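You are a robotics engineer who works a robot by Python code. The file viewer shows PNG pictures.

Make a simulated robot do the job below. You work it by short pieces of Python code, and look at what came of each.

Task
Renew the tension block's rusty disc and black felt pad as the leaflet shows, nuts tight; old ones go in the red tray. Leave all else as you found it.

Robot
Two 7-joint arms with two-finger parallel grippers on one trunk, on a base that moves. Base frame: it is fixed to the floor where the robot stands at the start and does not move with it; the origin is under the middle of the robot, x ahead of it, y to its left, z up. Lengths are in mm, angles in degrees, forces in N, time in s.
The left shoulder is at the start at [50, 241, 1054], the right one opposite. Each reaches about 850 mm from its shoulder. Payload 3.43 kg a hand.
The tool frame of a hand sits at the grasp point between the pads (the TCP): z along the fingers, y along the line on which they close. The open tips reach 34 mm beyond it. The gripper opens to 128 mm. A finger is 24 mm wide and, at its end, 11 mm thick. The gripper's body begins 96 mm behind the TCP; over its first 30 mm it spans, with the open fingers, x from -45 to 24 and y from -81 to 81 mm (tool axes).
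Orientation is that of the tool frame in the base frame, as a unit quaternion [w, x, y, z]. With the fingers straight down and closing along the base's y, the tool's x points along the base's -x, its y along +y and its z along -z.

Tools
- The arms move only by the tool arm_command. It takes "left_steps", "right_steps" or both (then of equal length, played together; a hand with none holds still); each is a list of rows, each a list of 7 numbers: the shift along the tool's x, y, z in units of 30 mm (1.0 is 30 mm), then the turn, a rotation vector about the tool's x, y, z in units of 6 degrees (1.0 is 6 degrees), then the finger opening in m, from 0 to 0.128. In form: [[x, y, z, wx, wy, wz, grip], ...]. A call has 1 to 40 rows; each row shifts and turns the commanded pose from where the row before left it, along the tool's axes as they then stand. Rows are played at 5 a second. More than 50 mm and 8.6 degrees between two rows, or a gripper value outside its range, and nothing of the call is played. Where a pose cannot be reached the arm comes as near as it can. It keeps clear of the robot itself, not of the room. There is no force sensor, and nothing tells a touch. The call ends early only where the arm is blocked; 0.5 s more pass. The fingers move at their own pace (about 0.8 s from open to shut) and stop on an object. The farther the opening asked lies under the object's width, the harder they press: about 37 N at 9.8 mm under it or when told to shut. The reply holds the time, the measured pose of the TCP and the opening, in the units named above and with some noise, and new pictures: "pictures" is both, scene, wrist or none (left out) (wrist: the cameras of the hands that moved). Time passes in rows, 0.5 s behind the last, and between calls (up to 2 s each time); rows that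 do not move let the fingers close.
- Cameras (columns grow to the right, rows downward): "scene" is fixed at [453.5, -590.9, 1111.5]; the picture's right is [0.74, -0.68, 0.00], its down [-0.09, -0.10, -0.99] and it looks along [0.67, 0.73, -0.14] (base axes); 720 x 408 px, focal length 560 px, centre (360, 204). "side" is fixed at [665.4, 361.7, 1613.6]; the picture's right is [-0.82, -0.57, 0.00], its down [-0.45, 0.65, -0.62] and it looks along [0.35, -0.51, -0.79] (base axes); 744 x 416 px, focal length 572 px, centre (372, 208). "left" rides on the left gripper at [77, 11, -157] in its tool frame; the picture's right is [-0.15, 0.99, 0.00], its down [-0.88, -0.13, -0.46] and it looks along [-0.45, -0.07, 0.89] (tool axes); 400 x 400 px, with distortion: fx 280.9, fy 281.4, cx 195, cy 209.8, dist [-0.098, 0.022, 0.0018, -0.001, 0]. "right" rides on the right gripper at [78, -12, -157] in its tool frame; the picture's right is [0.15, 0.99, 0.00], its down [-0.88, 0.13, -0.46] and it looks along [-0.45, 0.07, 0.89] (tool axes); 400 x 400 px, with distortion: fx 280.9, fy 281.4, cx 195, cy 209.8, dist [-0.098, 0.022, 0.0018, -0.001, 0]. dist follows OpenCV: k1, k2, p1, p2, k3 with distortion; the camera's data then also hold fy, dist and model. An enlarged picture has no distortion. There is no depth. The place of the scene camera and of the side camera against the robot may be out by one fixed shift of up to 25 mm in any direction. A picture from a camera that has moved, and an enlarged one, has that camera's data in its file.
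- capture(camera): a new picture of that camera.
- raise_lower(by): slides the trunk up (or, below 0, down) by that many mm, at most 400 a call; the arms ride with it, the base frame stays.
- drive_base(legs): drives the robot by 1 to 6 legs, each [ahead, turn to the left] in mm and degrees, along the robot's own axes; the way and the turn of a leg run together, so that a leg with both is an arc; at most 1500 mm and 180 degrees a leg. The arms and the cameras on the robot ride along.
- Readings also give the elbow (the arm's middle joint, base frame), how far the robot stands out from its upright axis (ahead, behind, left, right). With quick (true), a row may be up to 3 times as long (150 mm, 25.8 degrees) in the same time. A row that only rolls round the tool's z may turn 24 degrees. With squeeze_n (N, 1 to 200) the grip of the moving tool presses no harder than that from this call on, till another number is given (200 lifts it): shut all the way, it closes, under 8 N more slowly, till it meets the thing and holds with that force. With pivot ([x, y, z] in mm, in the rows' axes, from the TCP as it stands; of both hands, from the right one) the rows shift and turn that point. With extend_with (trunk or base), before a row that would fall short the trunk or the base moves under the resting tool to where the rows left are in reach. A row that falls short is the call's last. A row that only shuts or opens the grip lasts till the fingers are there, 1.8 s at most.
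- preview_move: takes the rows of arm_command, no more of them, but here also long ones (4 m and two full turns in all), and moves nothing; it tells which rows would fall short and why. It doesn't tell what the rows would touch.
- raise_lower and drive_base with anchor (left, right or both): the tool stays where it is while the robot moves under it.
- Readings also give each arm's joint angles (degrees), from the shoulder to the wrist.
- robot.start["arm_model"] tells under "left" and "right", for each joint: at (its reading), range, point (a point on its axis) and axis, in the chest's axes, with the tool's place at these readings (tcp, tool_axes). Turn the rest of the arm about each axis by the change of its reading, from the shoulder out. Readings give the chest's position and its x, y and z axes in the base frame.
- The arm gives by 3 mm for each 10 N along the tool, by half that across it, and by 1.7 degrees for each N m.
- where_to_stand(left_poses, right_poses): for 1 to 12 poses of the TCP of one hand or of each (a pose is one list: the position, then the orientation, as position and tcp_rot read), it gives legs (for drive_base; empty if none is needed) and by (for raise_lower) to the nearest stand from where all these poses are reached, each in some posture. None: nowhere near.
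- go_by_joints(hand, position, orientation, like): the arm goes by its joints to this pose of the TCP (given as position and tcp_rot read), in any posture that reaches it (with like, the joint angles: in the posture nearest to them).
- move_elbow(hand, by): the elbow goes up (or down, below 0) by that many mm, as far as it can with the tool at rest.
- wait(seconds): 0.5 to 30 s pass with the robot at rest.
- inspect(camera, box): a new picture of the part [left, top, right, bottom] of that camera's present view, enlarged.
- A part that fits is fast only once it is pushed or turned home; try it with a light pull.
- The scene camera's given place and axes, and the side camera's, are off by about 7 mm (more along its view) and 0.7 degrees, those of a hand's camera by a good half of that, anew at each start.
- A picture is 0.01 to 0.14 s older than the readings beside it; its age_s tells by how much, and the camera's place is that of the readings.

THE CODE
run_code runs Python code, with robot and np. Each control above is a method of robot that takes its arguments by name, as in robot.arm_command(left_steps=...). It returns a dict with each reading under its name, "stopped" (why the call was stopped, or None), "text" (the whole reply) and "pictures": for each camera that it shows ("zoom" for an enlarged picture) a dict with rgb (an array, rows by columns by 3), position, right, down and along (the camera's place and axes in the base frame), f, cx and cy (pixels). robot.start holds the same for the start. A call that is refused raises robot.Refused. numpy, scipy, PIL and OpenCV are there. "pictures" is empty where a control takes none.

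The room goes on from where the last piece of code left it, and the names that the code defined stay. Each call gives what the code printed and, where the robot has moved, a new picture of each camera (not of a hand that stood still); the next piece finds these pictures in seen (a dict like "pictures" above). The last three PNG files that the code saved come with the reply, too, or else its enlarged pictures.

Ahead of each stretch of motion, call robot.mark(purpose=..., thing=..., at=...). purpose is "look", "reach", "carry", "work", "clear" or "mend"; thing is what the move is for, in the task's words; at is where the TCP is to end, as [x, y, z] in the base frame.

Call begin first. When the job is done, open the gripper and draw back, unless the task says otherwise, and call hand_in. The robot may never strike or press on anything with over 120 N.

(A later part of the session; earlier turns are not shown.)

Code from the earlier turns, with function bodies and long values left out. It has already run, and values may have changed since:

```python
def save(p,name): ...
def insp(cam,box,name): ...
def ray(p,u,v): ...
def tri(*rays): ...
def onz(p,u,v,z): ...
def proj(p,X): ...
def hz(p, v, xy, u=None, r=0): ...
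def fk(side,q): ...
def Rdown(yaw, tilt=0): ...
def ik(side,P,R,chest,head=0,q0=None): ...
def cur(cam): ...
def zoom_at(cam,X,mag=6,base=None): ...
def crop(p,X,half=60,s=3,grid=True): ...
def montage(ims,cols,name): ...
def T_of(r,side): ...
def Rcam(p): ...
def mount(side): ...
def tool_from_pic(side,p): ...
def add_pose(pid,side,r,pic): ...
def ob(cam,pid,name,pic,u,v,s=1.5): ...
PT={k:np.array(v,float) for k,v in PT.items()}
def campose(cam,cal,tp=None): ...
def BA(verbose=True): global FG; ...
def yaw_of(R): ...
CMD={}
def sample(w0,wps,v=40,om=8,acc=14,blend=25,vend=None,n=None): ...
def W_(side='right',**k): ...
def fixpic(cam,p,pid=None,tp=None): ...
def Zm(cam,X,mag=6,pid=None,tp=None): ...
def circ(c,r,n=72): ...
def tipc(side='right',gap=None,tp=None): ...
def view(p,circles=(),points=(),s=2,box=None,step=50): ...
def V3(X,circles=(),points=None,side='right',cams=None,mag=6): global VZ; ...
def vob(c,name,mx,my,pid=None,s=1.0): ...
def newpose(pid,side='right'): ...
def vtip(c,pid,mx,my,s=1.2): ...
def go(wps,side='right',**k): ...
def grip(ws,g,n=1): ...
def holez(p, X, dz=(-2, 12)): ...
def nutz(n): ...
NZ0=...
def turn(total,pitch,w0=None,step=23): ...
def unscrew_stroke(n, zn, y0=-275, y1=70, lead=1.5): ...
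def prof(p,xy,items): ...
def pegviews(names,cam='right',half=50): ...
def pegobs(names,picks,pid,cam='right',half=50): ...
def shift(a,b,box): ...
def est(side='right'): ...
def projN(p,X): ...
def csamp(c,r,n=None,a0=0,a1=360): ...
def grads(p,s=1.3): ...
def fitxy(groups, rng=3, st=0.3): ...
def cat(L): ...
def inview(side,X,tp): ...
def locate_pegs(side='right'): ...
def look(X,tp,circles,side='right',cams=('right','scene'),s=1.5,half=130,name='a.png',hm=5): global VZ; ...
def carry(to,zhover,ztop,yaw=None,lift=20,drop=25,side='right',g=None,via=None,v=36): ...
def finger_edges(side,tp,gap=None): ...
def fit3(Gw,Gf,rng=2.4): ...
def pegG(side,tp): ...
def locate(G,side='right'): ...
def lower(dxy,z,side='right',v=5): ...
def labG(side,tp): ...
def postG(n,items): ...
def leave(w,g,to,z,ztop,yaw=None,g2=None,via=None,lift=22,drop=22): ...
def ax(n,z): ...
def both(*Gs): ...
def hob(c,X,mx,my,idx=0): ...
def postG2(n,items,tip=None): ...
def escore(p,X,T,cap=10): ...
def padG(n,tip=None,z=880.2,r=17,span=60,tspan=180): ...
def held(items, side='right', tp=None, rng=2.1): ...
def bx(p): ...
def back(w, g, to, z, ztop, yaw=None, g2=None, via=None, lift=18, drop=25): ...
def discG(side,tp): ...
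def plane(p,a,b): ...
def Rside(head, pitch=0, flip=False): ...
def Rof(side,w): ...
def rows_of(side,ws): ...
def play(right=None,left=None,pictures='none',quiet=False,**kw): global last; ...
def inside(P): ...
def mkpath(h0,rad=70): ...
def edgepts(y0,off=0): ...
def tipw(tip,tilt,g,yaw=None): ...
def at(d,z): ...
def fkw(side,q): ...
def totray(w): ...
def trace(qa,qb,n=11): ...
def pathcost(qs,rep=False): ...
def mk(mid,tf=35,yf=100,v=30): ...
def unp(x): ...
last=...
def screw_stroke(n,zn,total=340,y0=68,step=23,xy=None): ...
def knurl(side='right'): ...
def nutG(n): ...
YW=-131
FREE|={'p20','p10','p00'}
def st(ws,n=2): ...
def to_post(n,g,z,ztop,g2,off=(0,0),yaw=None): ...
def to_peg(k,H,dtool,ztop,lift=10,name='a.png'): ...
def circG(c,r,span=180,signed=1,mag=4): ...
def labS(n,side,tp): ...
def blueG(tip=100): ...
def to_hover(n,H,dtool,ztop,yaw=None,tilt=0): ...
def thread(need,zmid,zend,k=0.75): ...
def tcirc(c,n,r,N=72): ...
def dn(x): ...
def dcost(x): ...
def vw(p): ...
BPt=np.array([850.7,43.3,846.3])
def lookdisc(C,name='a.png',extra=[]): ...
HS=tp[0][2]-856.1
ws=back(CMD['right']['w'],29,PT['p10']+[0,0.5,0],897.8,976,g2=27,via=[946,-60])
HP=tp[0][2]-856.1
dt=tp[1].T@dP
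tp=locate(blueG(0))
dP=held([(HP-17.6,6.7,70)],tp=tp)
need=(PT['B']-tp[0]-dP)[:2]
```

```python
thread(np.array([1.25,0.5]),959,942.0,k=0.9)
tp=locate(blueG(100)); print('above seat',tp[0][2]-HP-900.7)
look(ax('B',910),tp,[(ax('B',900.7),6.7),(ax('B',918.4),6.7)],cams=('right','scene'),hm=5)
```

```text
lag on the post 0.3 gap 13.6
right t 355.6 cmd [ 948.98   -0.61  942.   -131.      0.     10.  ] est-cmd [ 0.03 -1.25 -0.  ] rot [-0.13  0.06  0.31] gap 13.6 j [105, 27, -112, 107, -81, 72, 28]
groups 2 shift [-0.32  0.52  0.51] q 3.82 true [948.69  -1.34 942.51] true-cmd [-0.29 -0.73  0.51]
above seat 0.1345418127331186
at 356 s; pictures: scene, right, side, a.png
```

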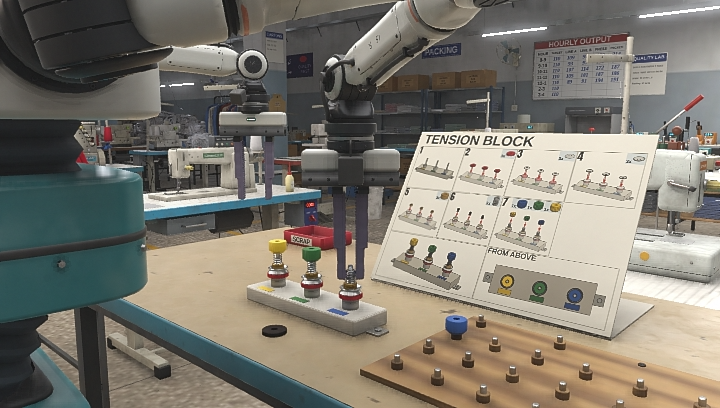

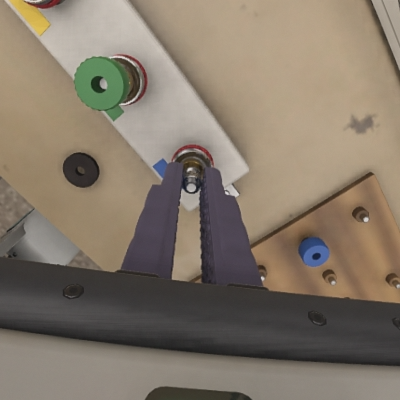

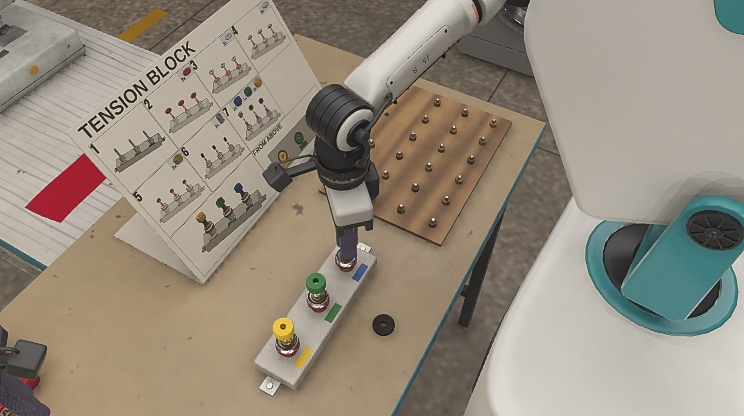

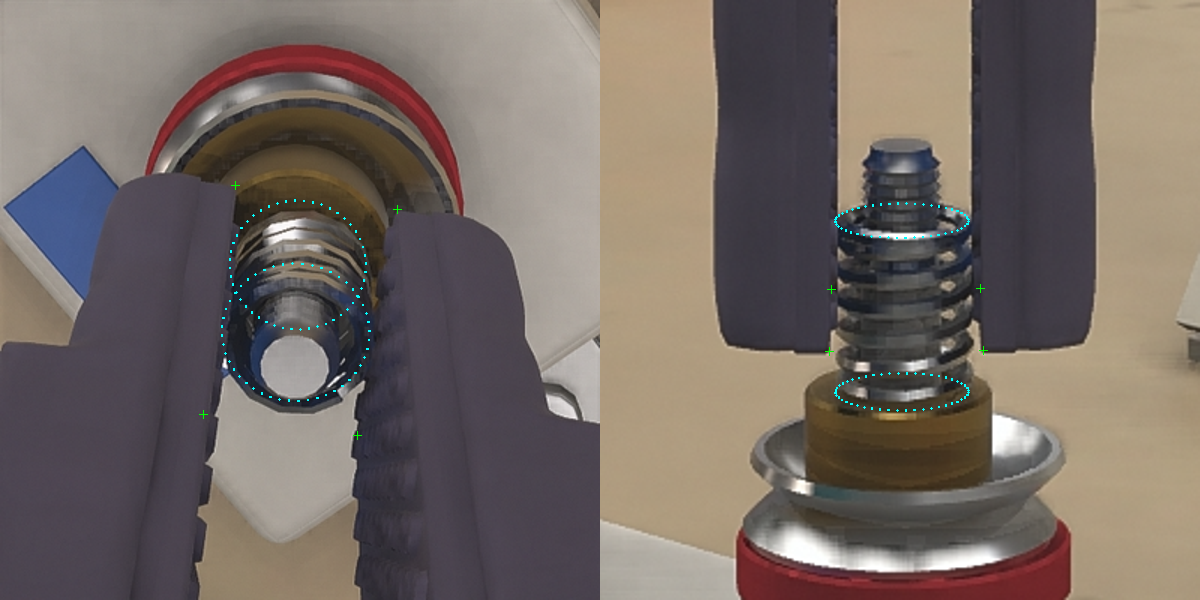

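```python
robot.mark(purpose='clear',thing='spring',at=[949,0,974])
w=W_(g=26); P=PT['p20']+[0,0.6,0]
ws=[w]+sample(w,[[w[0],w[1],974,-122,0,26],[975,-65,974,-85,0,36],[P[0],P[1],935,-50,0,42],[P[0],P[1],894,-41,0,42]],v=36,om=8.2,acc=12,blend=[14,40,22],vend=6)
print(np.round(ws,1))
pv=robot.preview_move(right_steps=rows_of('right',st(ws))); print(pv['text'][:200])
assert 'every row is in reach' in pv['text']
play(right=ws[:1],quiet=True)
robot.mark(purpose='reach',thing='blue nut',at=[float(P[0]),float(P[1]),894.5])
play(right=st(ws[1:]))
tp=est('right')
look(ax('p20',868),tp,[(ax('p20',874.1),4.4),(ax('p20',874.1),14),(PT['p20'],2.75)],cams=('right','scene','side'),hm=5)
```

```text
[[ 949.    -0.6  942.  -131.     0.    26. ]
 [ 949.    -0.6  947.4 -129.5    0.    26. ]
 [ 949.    -0.6  961.6 -125.5    0.    26. ]
 [ 951.1   -5.8  974.  -119.     0.    26.8]
 [ 956.6  -19.4  974.  -111.2    0.    28.9]
 [ 962.1  -33.   974.  -103.4    0.    31. ]
 [ 967.6  -46.6  974.   -95.6    0.    33.1]
 [ 973.2  -60.8  972.8  -87.8    0.    35.1]
 [ 979.1  -76.7  967.8  -79.9    0.    36.8]
 [ 985.3  -94.3  959.7  -72.1    0.    38.2]
 [ 991.6 -112.   951.   -64.3    0.    39.5]
 [ 997.2 -127.9  943.1  -57.3    0.    40.7]
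 [1001.3 -139.7  934.7  -51.5    0.    41.6]
 [1002.9 -144.1  920.7  -47.     0.    42. ]
 [1003.  -144.5  906.6  -43.8    0.    42. ]
 [1003.  -144.5  897.6  -41.8    0.    42. ]
 [1003.  -144.5  894.   -41.     0.    42. ]]
every row is in reach
right t 360.1 cmd [1003.02 -144.55  894.    -41.      0.     42.  ] est-cmd [ 0.71 -2.75  0.78] rot [-0.05  0.07  0.17] gap 41.8 j [96, 46, -113, 99, -88, 72, -86]
at 360 s; pictures: scene, right, side, a.png
```

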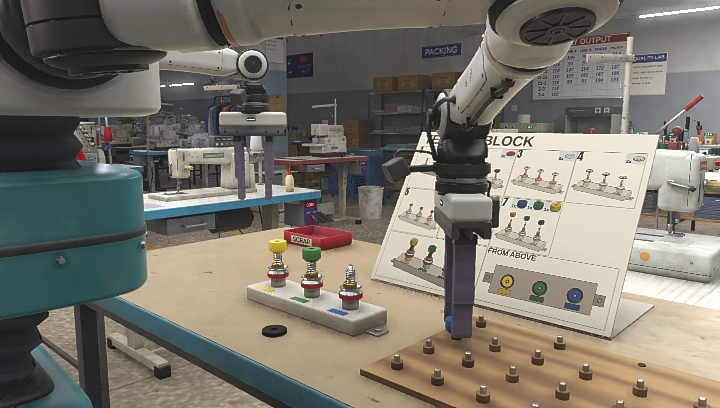

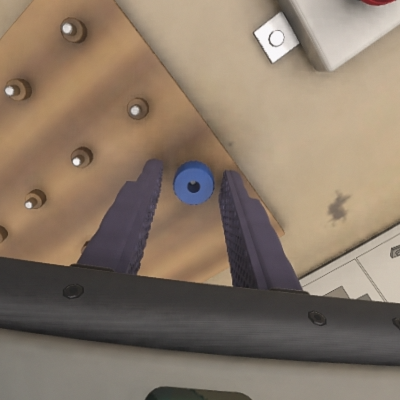

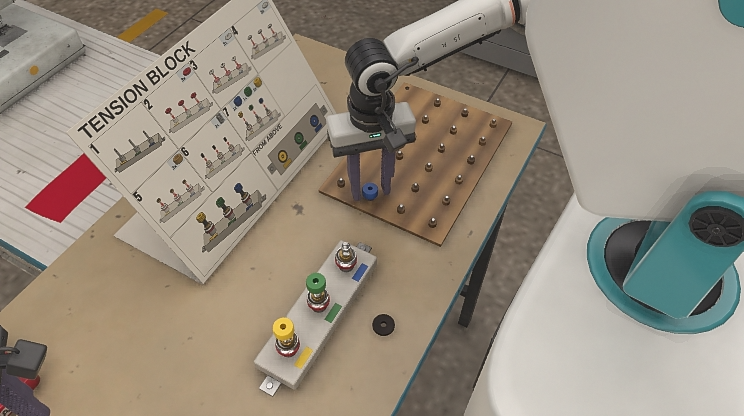

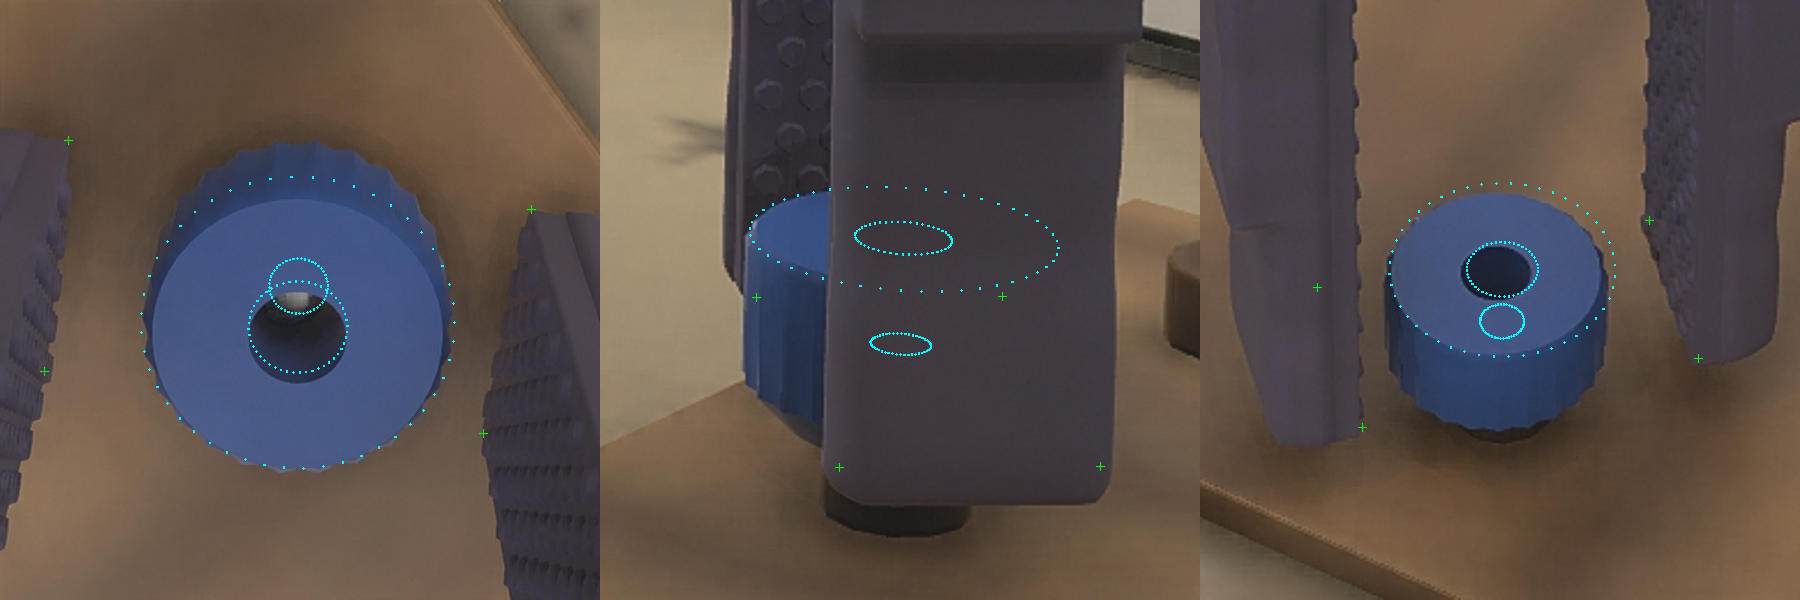

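```python
tp=locate(pegG)
HN=tp[0][2]-874.1; print('HN',HN)
dN=held([(HN,4.4,90)],tp=tp,rng=3)
look(ax('p20',868),tp,[(tp[0]+dN-[0,0,HN],4.4),(tp[0]+dN-[0,0,HN],14.3)],cams=('right','scene','side'),hm=5)
```

```text
groups 4 shift [-0.21  1.39 -0.63] q 2.32 true [1003.52 -145.91  894.14] true-cmd [ 0.5  -1.36  0.14]
HN 20.042724248322543
held offset [-0.05  1.69  0.  ] tool [ 1.14  1.25 -0.  ] q 6.94
at 360 s; pictures: a.png
```

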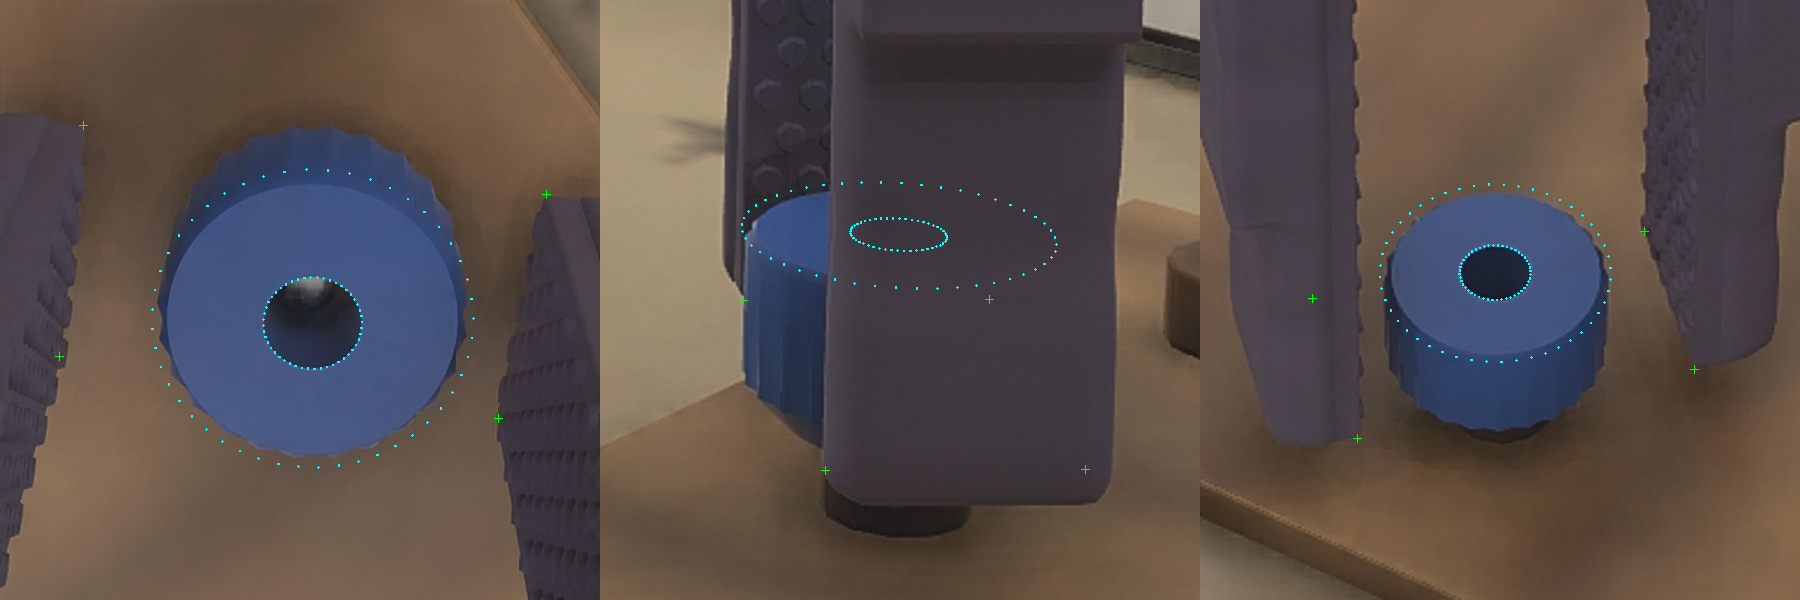

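```python
w=W_(dy=1.5,g=34); w2=w.copy(); w2[5]=15
play(right=[w,w2,w2])
tp=est('right'); dN=held([(HN,4.4,90)],tp=tp); dt=tp[1].T@dN
assert 24<last['right_finger_gap']<30
w=CMD['right']['w']; Y0=56; HB=HN+18
t=PT['B']-Rdown(Y0)@dt+[0,0.8,0]
ws=sample(w,[[w[0],w[1],945,-28,0,15],[975,-70,980,12,0,15],[t[0],t[1],980,50,0,15],[t[0],t[1],926.9+HB+2.2,Y0,0,15]],v=34,om=8.2,acc=9,blend=[28,40,10],vend=5)
print(np.round(ws,1))
pv=robot.preview_move(right_steps=rows_of('right',st(ws))); print(pv['text'][:200])
assert 'every row is in reach' in pv['text']
robot.mark(purpose='carry',thing='blue nut',at=[949.6,0.3,961])
play(right=st(ws)); FREE.add('p20')
tp=est('right')
look(ax('B',932),tp,[(ax('B',926.9),3),(tp[0]+tp[1]@dt-[0,0,HN],4.4),(ax('B',900.7),9.3)],cams=('right','scene'),hm=5)
```

```text
right t 361.0 cmd [1003.02 -143.05  894.    -41.      0.     15.  ] est-cmd [ 0.77 -1.61  0.86] rot [-0.04  0.01  0.25] gap 26.3 j [96, 46, -112, 99, -88, 72, -86]
held offset [-0.36  0.2   0.  ] tool [ 0.4  -0.09 -0.  ] q 4.64
[[1003.  -143.   899.2  -39.7    0.    15. ]
 [1003.  -143.   912.8  -36.2    0.    15. ]
 [1002.6 -141.9  932.7  -30.6    0.    15. ]
 [ 999.4 -133.7  948.9  -23.     0.    15. ]
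 [ 993.8 -119.1  956.5  -14.9    0.    15. ]
 [ 988.2 -104.3  963.6   -6.8    0.    15. ]
 [ 982.5  -89.5  970.7    1.3    0.    15. ]
 [ 976.8  -74.5  976.6    9.5    0.    15. ]
 [ 971.3  -59.5  979.6   17.6    0.    15. ]
 [ 965.9  -44.2  980.    25.7    0.    15. ]
 [ 960.7  -29.5  980.    33.6    0.    15. ]
 [ 956.2  -16.9  980.    40.2    0.    15. ]
 [ 952.6   -6.5  980.    45.8    0.    15. ]
 [ 950.1    0.4  978.6   50.1    0.    15. ]
 [ 949.7    1.5  973.1   53.2    0.    15. ]
 [ 949.7    1.5  968.8   55.2    0.    15. ]
 [ 949.7    1.5  967.1   56.     0.    15. ]]
every row is in reach
right t 364.9 cmd [949.74   1.47 967.14  56.     0.    15.  ] est-cmd [-1.14 -0.84  0.91] rot [0.   0.16 0.14] gap 26.3 j [101, 29, -103, 107, -83, 80, -159]
at 365 s; pictures: scene, right, side, a.png
```

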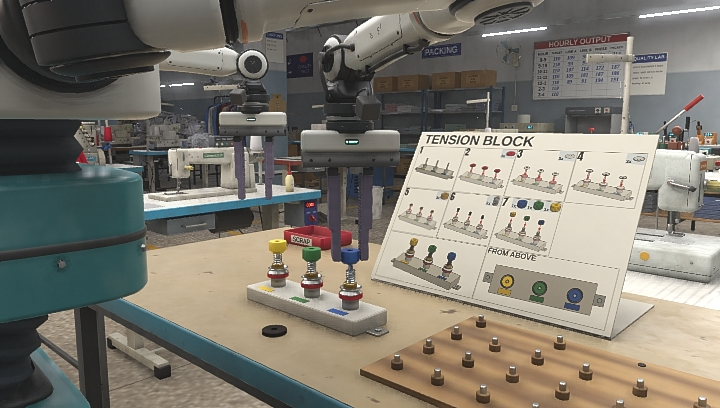

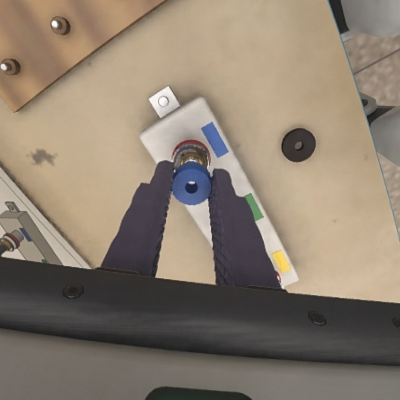

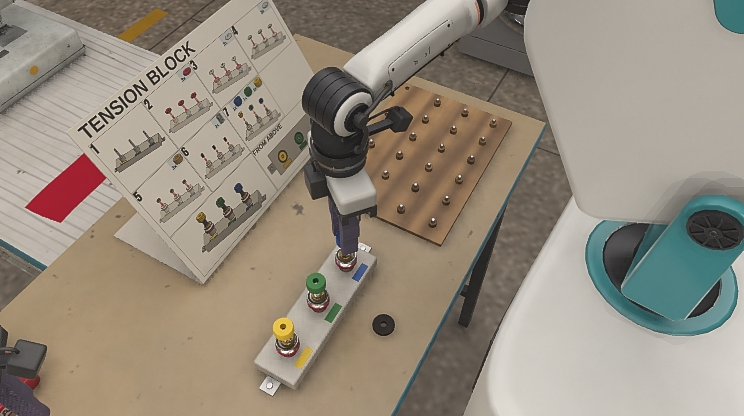

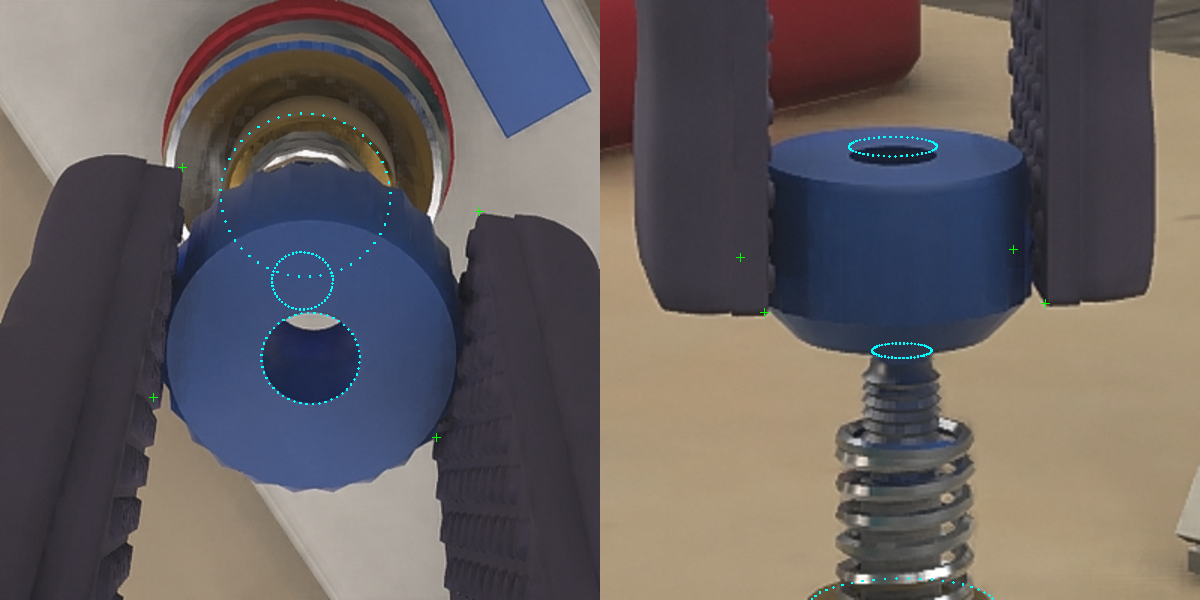

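```python
tp=locate(padG('B')); dN=held([(HN,4.4,90)],tp=tp)
need=(PT['B']-tp[0]-dN)[:2]; print('need',need,'above',tp[0][2]-HB-926.9)
look(ax('B',915),tp,[(ax('B',880.2),17),(tp[0]+dN-[0,0,HN],4.4),(ax('B',926.9),3)],cams=('right','scene'),hm=4,half=190)
```

```text
groups 1 shift [ 0.13 -0.09 -0.15] q 2.93 true [948.73   0.54 967.9 ] true-cmd [-1.01 -0.93  0.76]
held offset [-0.16 -0.4   0.  ] tool [ 0.42 -0.09  0.  ] q 4.87
need [1.02 0.16] above 2.9620140423027124
at 365 s; pictures: a.png
```

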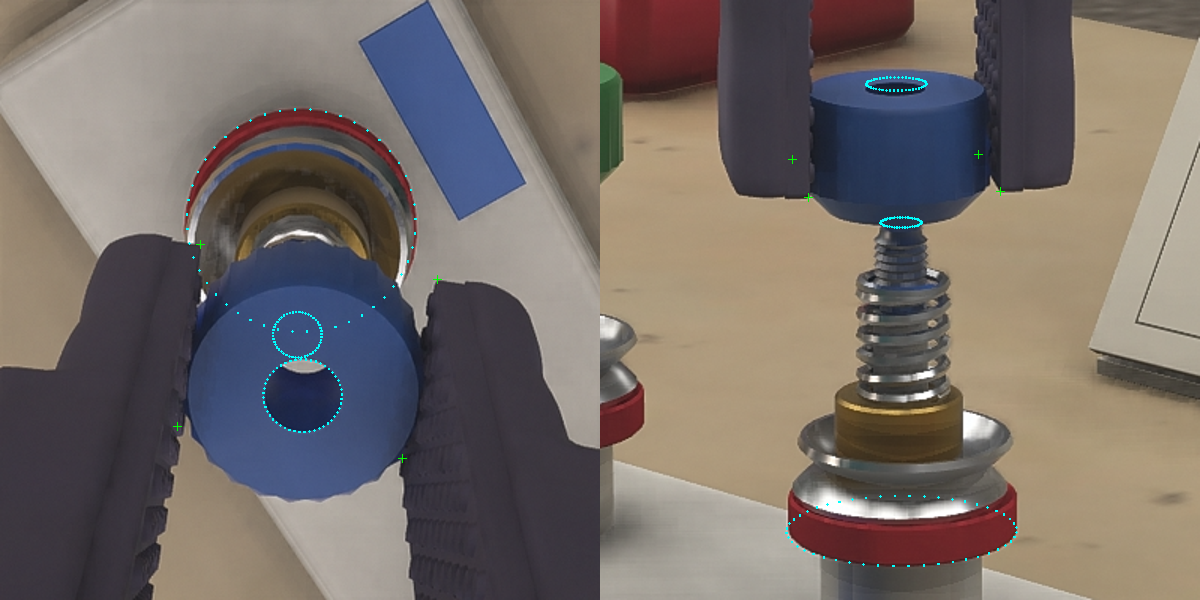

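```python
play(right=st(lower(need*0.8,959.8,v=3),1))
zn=nutz('B'); print('nut above tight',zn-NZ0['B'])
tp=est('right')
look(ax('B',932),tp,[(ax('B',zn),4.4)],cams=('right','scene'),hm=5)
```

```text
right t 366.0 cmd [950.56   1.6  959.8   56.     0.    15.  ] est-cmd [-1.14 -1.17  3.58] rot [0.01 0.09 0.1 ] gap 26.3 j [101, 28, -103, 106, -83, 80, -159]
nut above tight 4.996644807187067
at 366 s; pictures: scene, right, side, a.png
```

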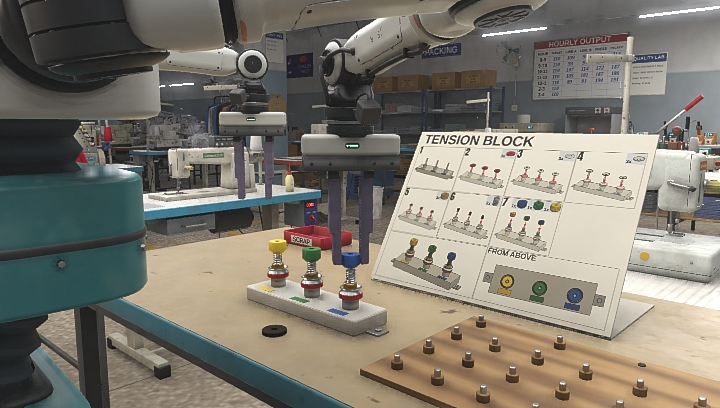

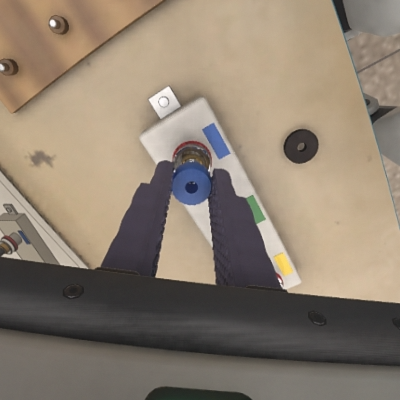

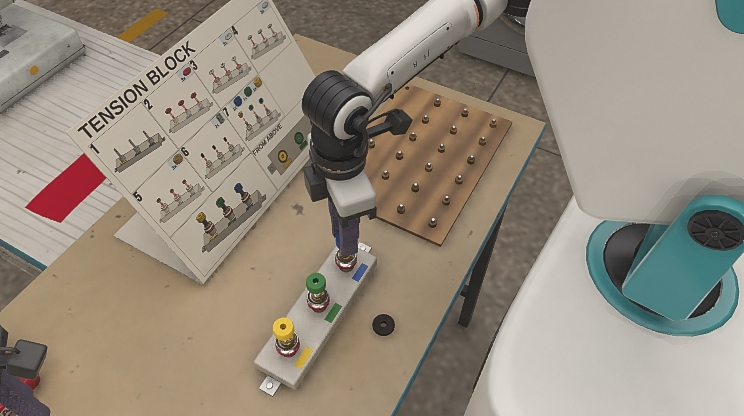

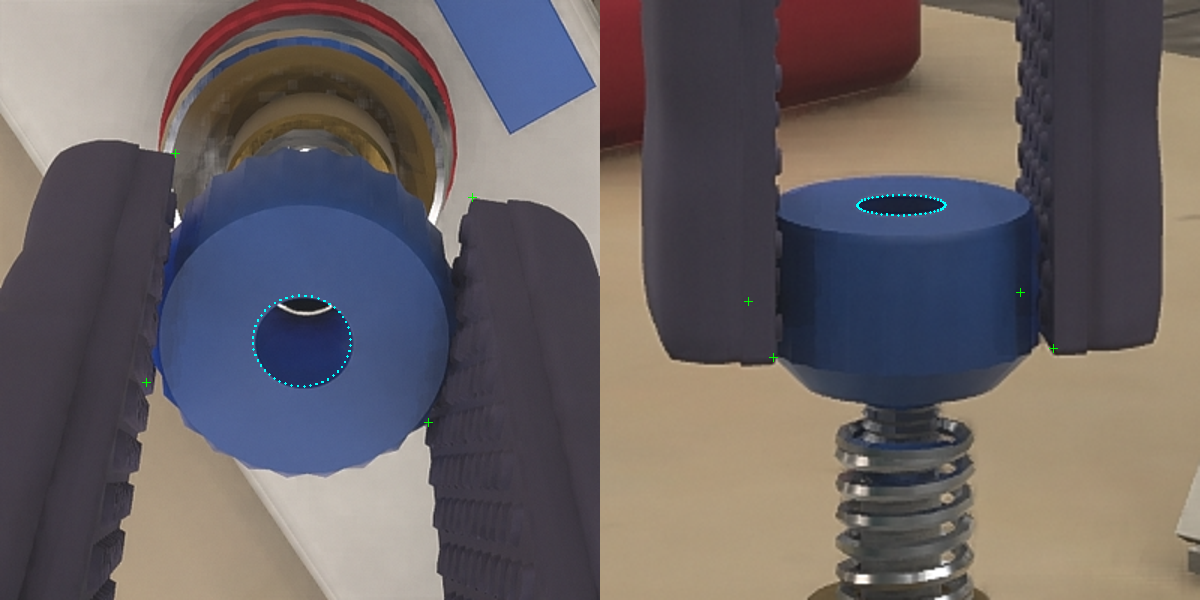

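```python
robot.mark(purpose='work',thing='blue nut',at=[949.6,0.3,957])
fw=turn(-333,1.25)
pv=robot.preview_move(right_steps=rows_of('right',fw)); print(pv['text'][:200])
assert 'every row is in reach' in pv['text']
play(right=fw)
z1=nutz('B'); print('above tight',z1-NZ0['B'],'sank',zn-z1)
tp=est('right')
look(ax('B',932),tp,[(ax('B',z1),4.4)],cams=('right','scene'),hm=5)
```

```text
every row is in reach
right t 369.8 cmd [ 950.56    1.6   958.64 -277.      0.     15.  ] est-cmd [-1.21 -1.54  2.61] rot [-0.14 -0.08  0.48] gap 26.3 j [118, 21, -125, 106, -69, 62, 169]
above tight 3.8349854895058115 sank 1.1616593176812557
at 370 s; pictures: scene, right, side, a.png
```

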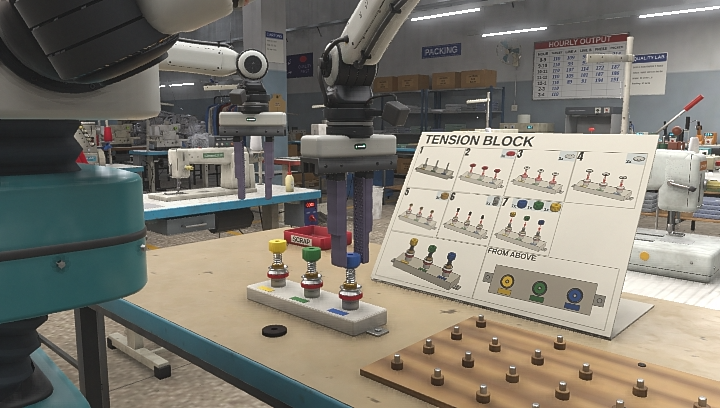

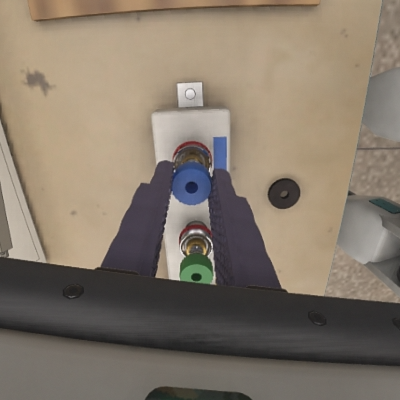

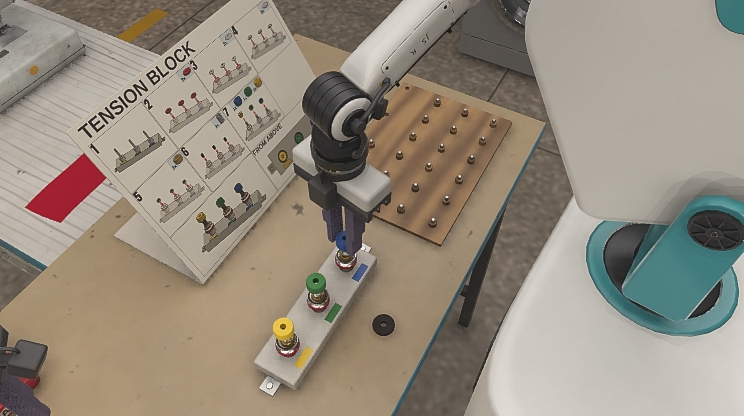

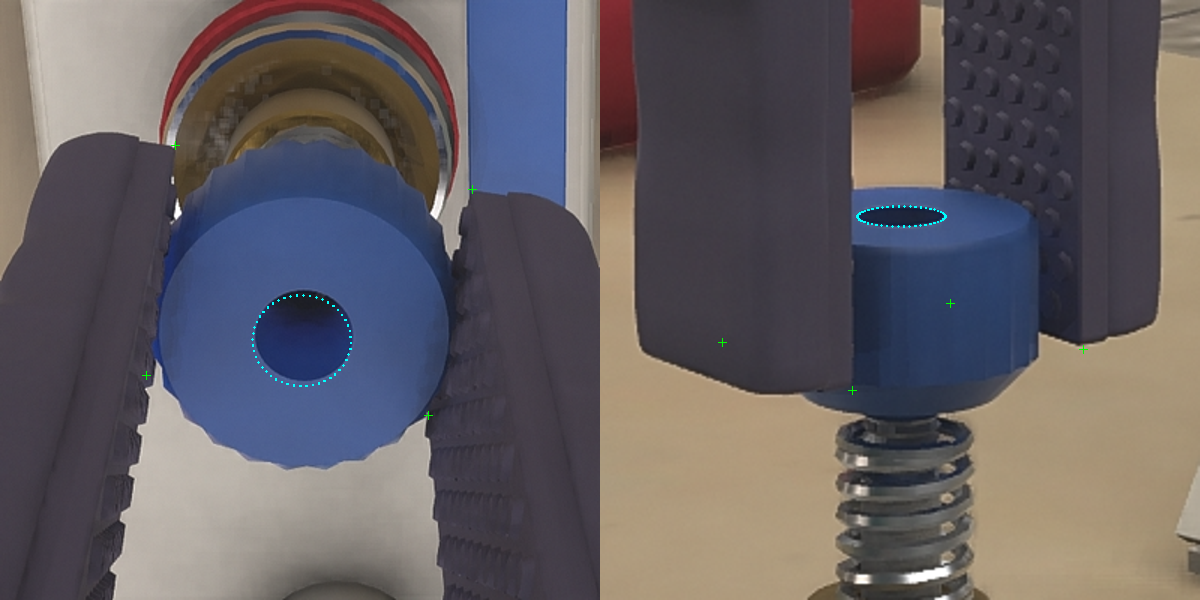

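```python
z2=screw_stroke('B',z1,total=333,y0=56)
assert 0.9<z1-z2<1.4
z3=screw_stroke('B',z2,total=333,y0=56)
tp=est('right')
look(ax('B',932),tp,[(ax('B',z3),4.4)],cams=('right','scene'),hm=5)
```

```text
right t 378.4 cmd [ 950.56    1.6   959.52 -277.      0.     15.  ] est-cmd [-0.73 -1.44 -0.39] rot [ 0.18  0.2  -0.04] gap 26.2 j [118, 21, -125, 106, -69, 62, 169]
nut above tight 2.69 sank 1.15 thread alone 1.16
right t 387.2 cmd [ 950.56    1.6   958.37 -277.      0.     15.  ] est-cmd [-0.5  -0.84 -1.79] rot [-0.04  0.17  0.04] gap 26.2 j [116, 22, -124, 106, -70, 63, 170]
nut above tight 1.54 sank 1.15 thread alone 1.16
at 387 s; pictures: scene, right, side, a.png
```

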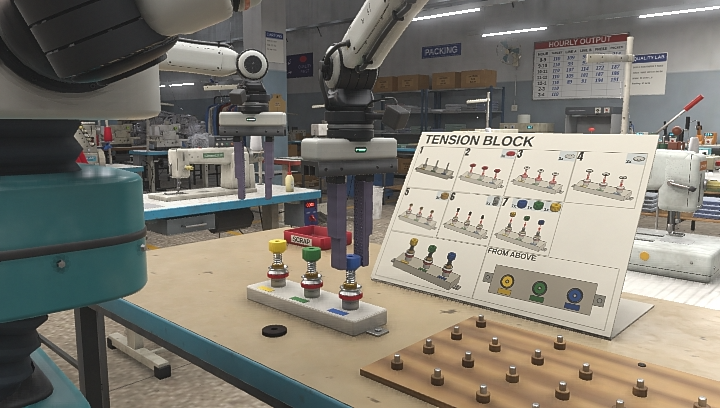

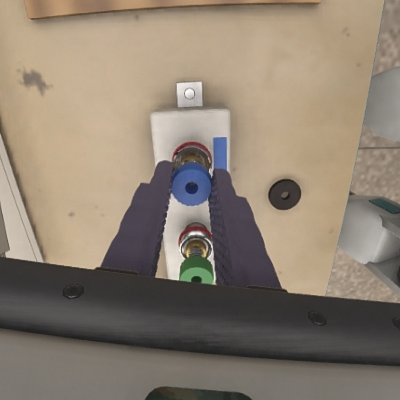

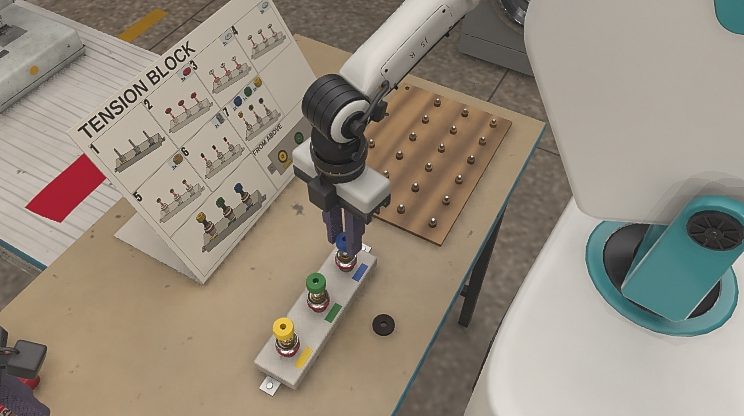

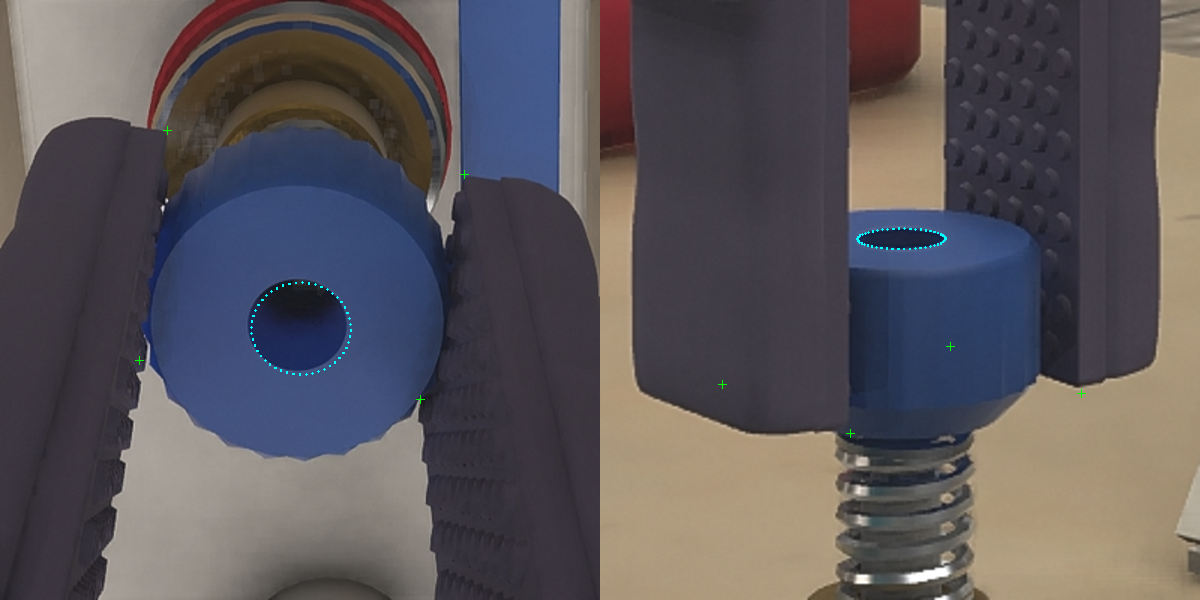

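```python
z4=screw_stroke('B',z3,total=333,y0=56)
print('deg left',(z4-NZ0['B'])/1.25*360)
```

```text
right t 395.6 cmd [ 950.56    1.6   957.22 -277.      0.     15.  ] est-cmd [-0.94 -1.52 -1.16] rot [ 0.01 -0.07  0.12] gap 26.7 j [116, 22, -123, 107, -71, 63, 170]
nut above tight 0.39 sank 1.16 thread alone 1.16
deg left 110.9653779055625
at 396 s; pictures: scene, side, 1657_zoom.png
```

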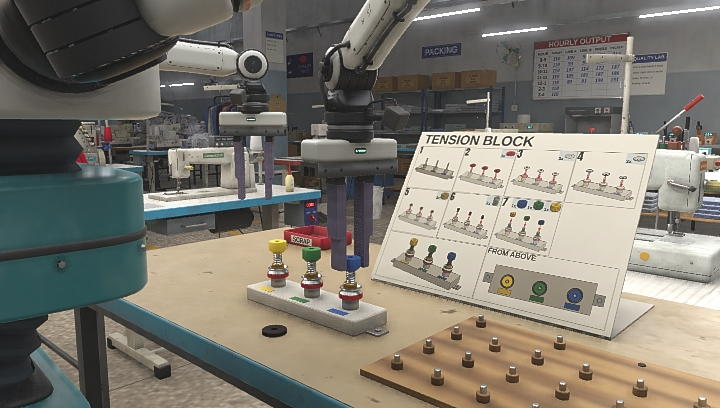

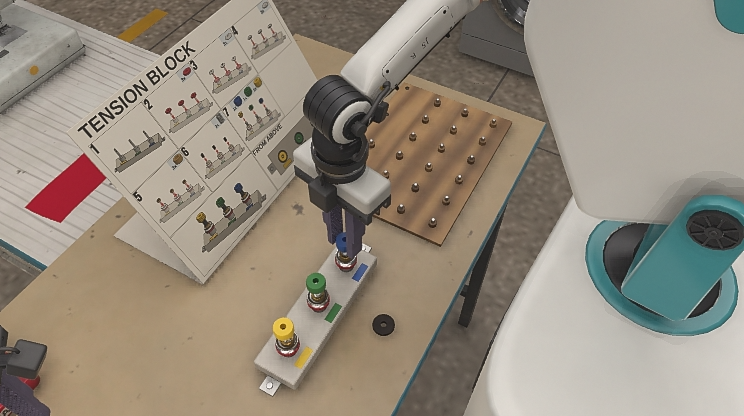

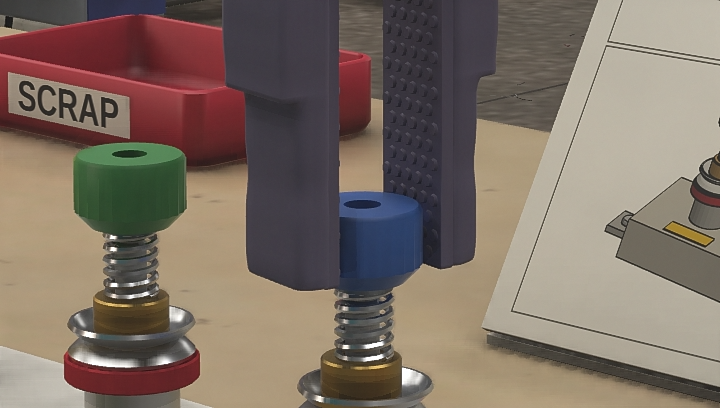

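```python
w=W_(g=37); ws=[w]
b=turn(-130-w[3],0,w); zt=z4+20.0
for i,x in enumerate(b): x[2]=w[2]+(zt-w[2])*(i+1)/len(b)
ws=grip(ws+b,15)
fw=turn(-100,1.25,ws[-1],20)
slow=[fw[-1]+np.array([0,0,-0.02*k,-a,0,0]) for k,a in enumerate([7,14,21,28,35,41,46],1)]
play(right=ws+fw+slow)
z5=nutz('B'); print('above tight',round(z5-NZ0['B'],3),'sank',round(z4-z5,3),'thread alone',round(146/360*1.25,3))
tp=est('right')
look(ax('B',925),tp,[(ax('B',z5),4.4)],cams=('right','scene'),hm=5,half=190)
```

```text
right t 402.3 cmd [ 950.56    1.6   956.73 -276.      0.     15.  ] est-cmd [-0.66 -0.22 -2.02] rot [-0.2   0.15  0.92] gap 26.7 j [116, 22, -123, 106, -71, 63, 168]
above tight -0.033 sank 0.419 thread alone 0.507
at 402 s; pictures: scene, side, a.png
```

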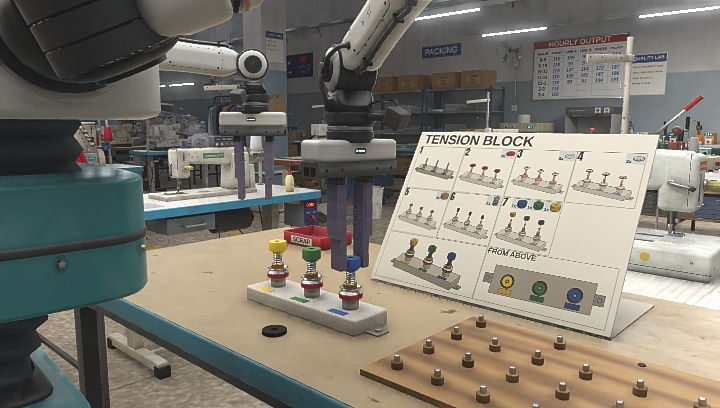

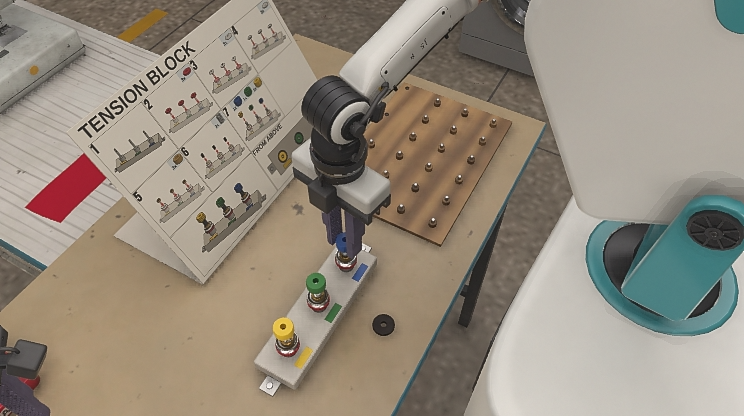

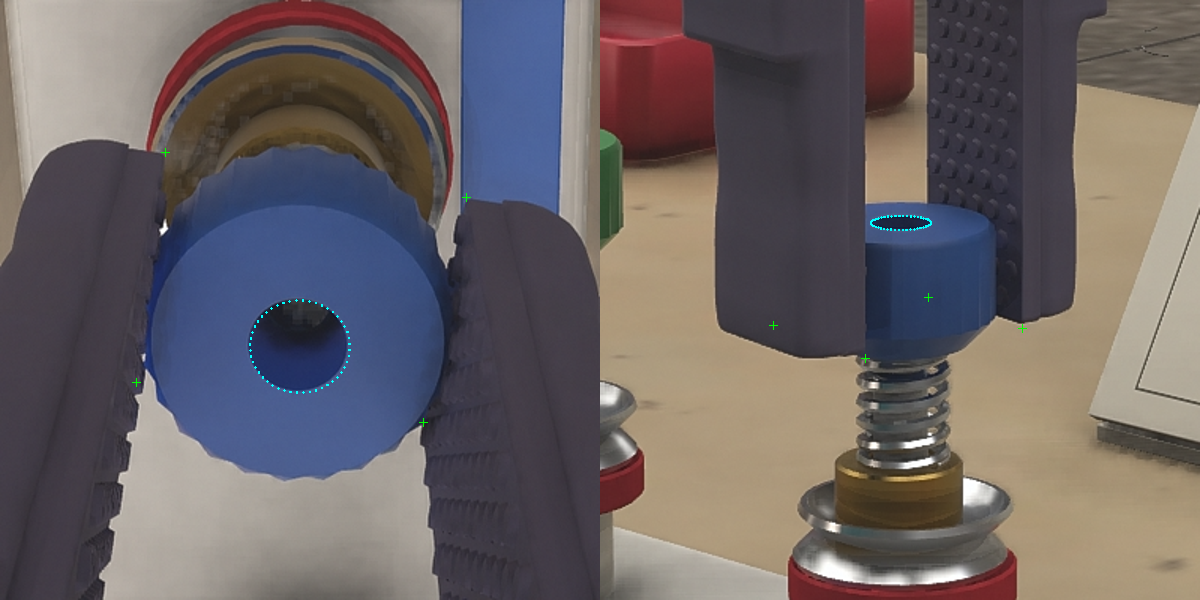

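```python
robot.mark(purpose='clear',thing='blue nut',at=[920,-230,1010])
w=W_(g=42)
ws=[w]+sample(w,[[w[0],w[1],1000,-274,0,42],[920,-230,1010,-262,0,42]],v=38,om=8,acc=12,blend=[18],vend=10)
pv=robot.preview_move(right_steps=rows_of('right',ws)); print(pv['text'][:200])
assert 'every row is in reach' in pv['text']
play(right=ws)
for n in 'YGB': print(n, round(nutz(n)-NZ0[n],2))
wl=CMD['left']['w']
wsL=sample(wl,[[900,170,1000,50,0,46],[850.7,43.3,960,50,0,46],[850.7,43.3,886,50,0,46]],v=42,om=8,acc=12,blend=[60,35],vend=6)
print(np.round(wsL,1)); pv=robot.preview_move(left_steps=rows_of('left',st(wsL))); print(pv['text'][:300])
ims=[]
TC=np.array([1241.6,456.4,850])
p=Zm('scene',TC,5); ims.append(view(p,[],[],1))
p=Zm('scene',ax('G',900),3.5); ims.append(view(p,[],[],1))
montage(ims,1,'a.png')
```

```text
every row is in reach
right t 405.6 cmd [ 920. -230. 1010. -262.    0.   42.] est-cmd [ 0.07 -1.66 -0.84] rot [-0.07 -0.22  0.22] gap 41.6 j [125, 68, -123, 119, -79, 84, 129]
Y 0.07
G 0.06
B -0.03
[[1056.4  424.2 1000.    48.     0.    44. ]
 [1047.2  409.2 1000.    48.2    0.    44.2]
 [1032.3  384.9 1000.    48.3    0.    44.3]
 [1012.2  352.3 1000.    48.6    0.    44.6]
 [ 991.2  318.3 1000.    48.9    0.    44.9]
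 [ 970.3  284.2 1000.    49.1    0.    45.1]
 [ 949.3  250.2 1000.    49.4    0.    45.4]
 [ 928.4  216.1  999.9   49.6    0.    45.6]
 [ 908.8  181.4  997.5   49.9    0.    45.9]
 [ 891.5  145.9  991.1   50.     0.    46. ]
 [ 876.7  110.2  981.1   50.     0.    46. ]
 [ 864.1   77.8  970.9   50.     0.    46. ]
 [ 854.5   53.   956.2   50.     0.    46. ]
 [ 850.9   43.8  933.2   50.     0.    46. ]
 [ 850.7   43.3  913.3   50.     0.    46. ]
 [ 850.7   43.3  898.8   50.     0.    46. ]
 [ 850.7   43.3  889.7   50.     0.    46. ]
 [ 850.7   43.3  886.    50.     0.    46. ]]
every row is in reach
at 406 s; pictures: scene, right, side, a.png
```

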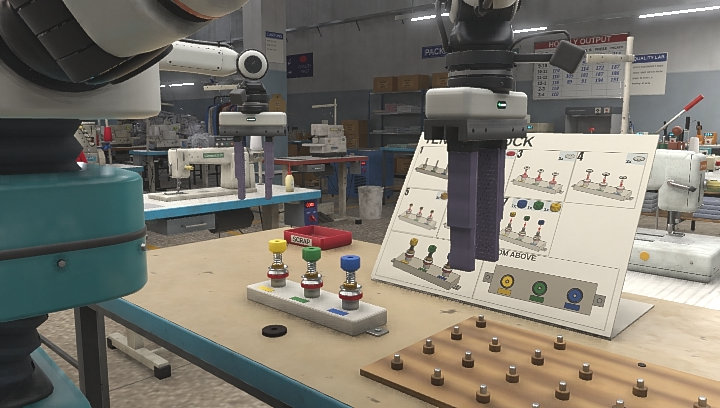

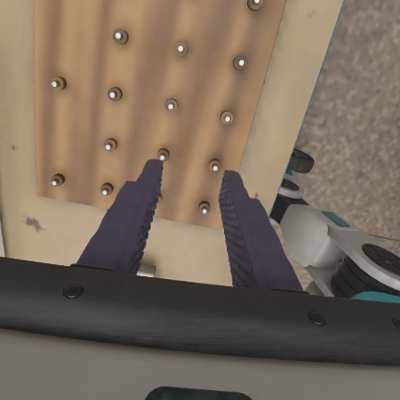

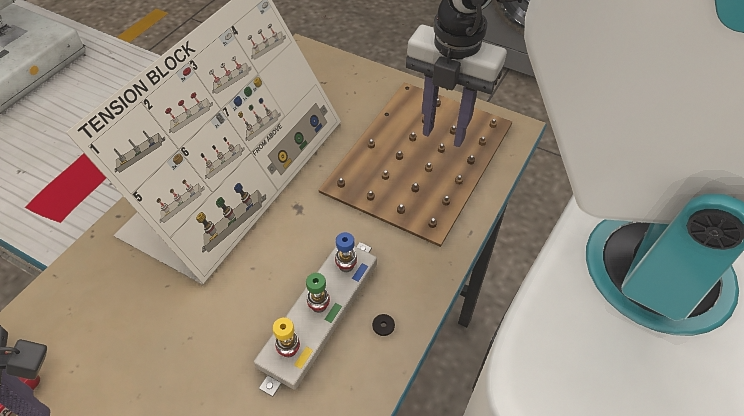

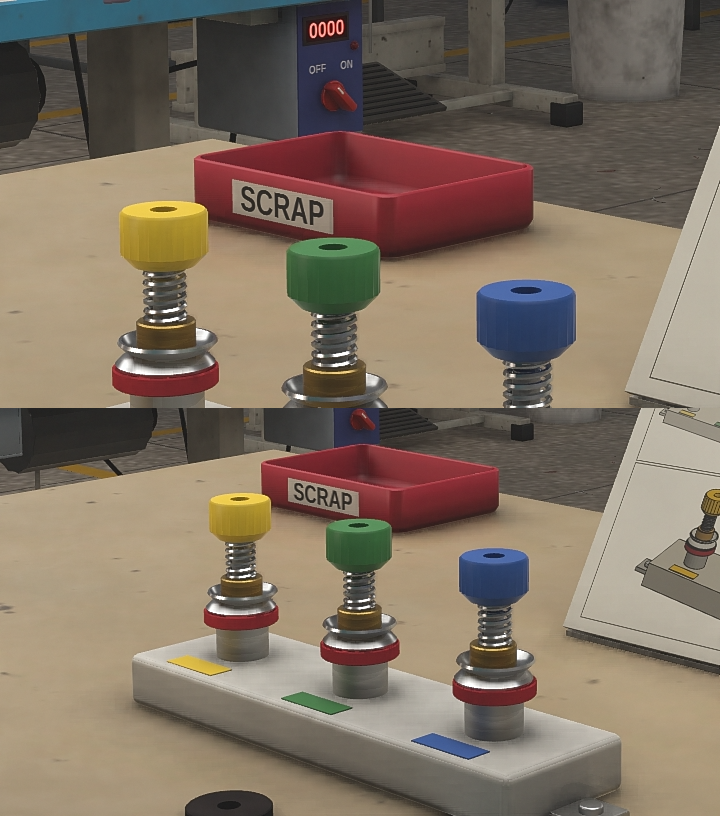

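```python
robot.mark(purpose='reach',thing='black felt pad',at=[850.7,43.3,875])
play(left=st(wsL))
tp=est('left')
try:
    tp2=locate(circG(BPt,17,span=180,signed=1,mag=4),'left')
except Exception as e: print(e); tp2=tp
look(BPt,tp2,[(BPt,17),(BPt,4.5)],side='left',cams=('left','scene','side'),hm=4,half=170)
```

```text
left t 409.6 cmd [850.7  43.3 886.   50.    0.   46. ] est-cmd [-0.14 -1.36 -0.91] rot [0.04 0.05 0.19] gap 46.0 j [99, 1, -112, 106, 93, -66, 152]
groups 1 shift [-0.32  2.35  0.96] q 4.63 true [850.24  44.29 886.05] true-cmd [-0.46  0.99  0.05]
at 410 s; pictures: scene, left, side, a.png
```

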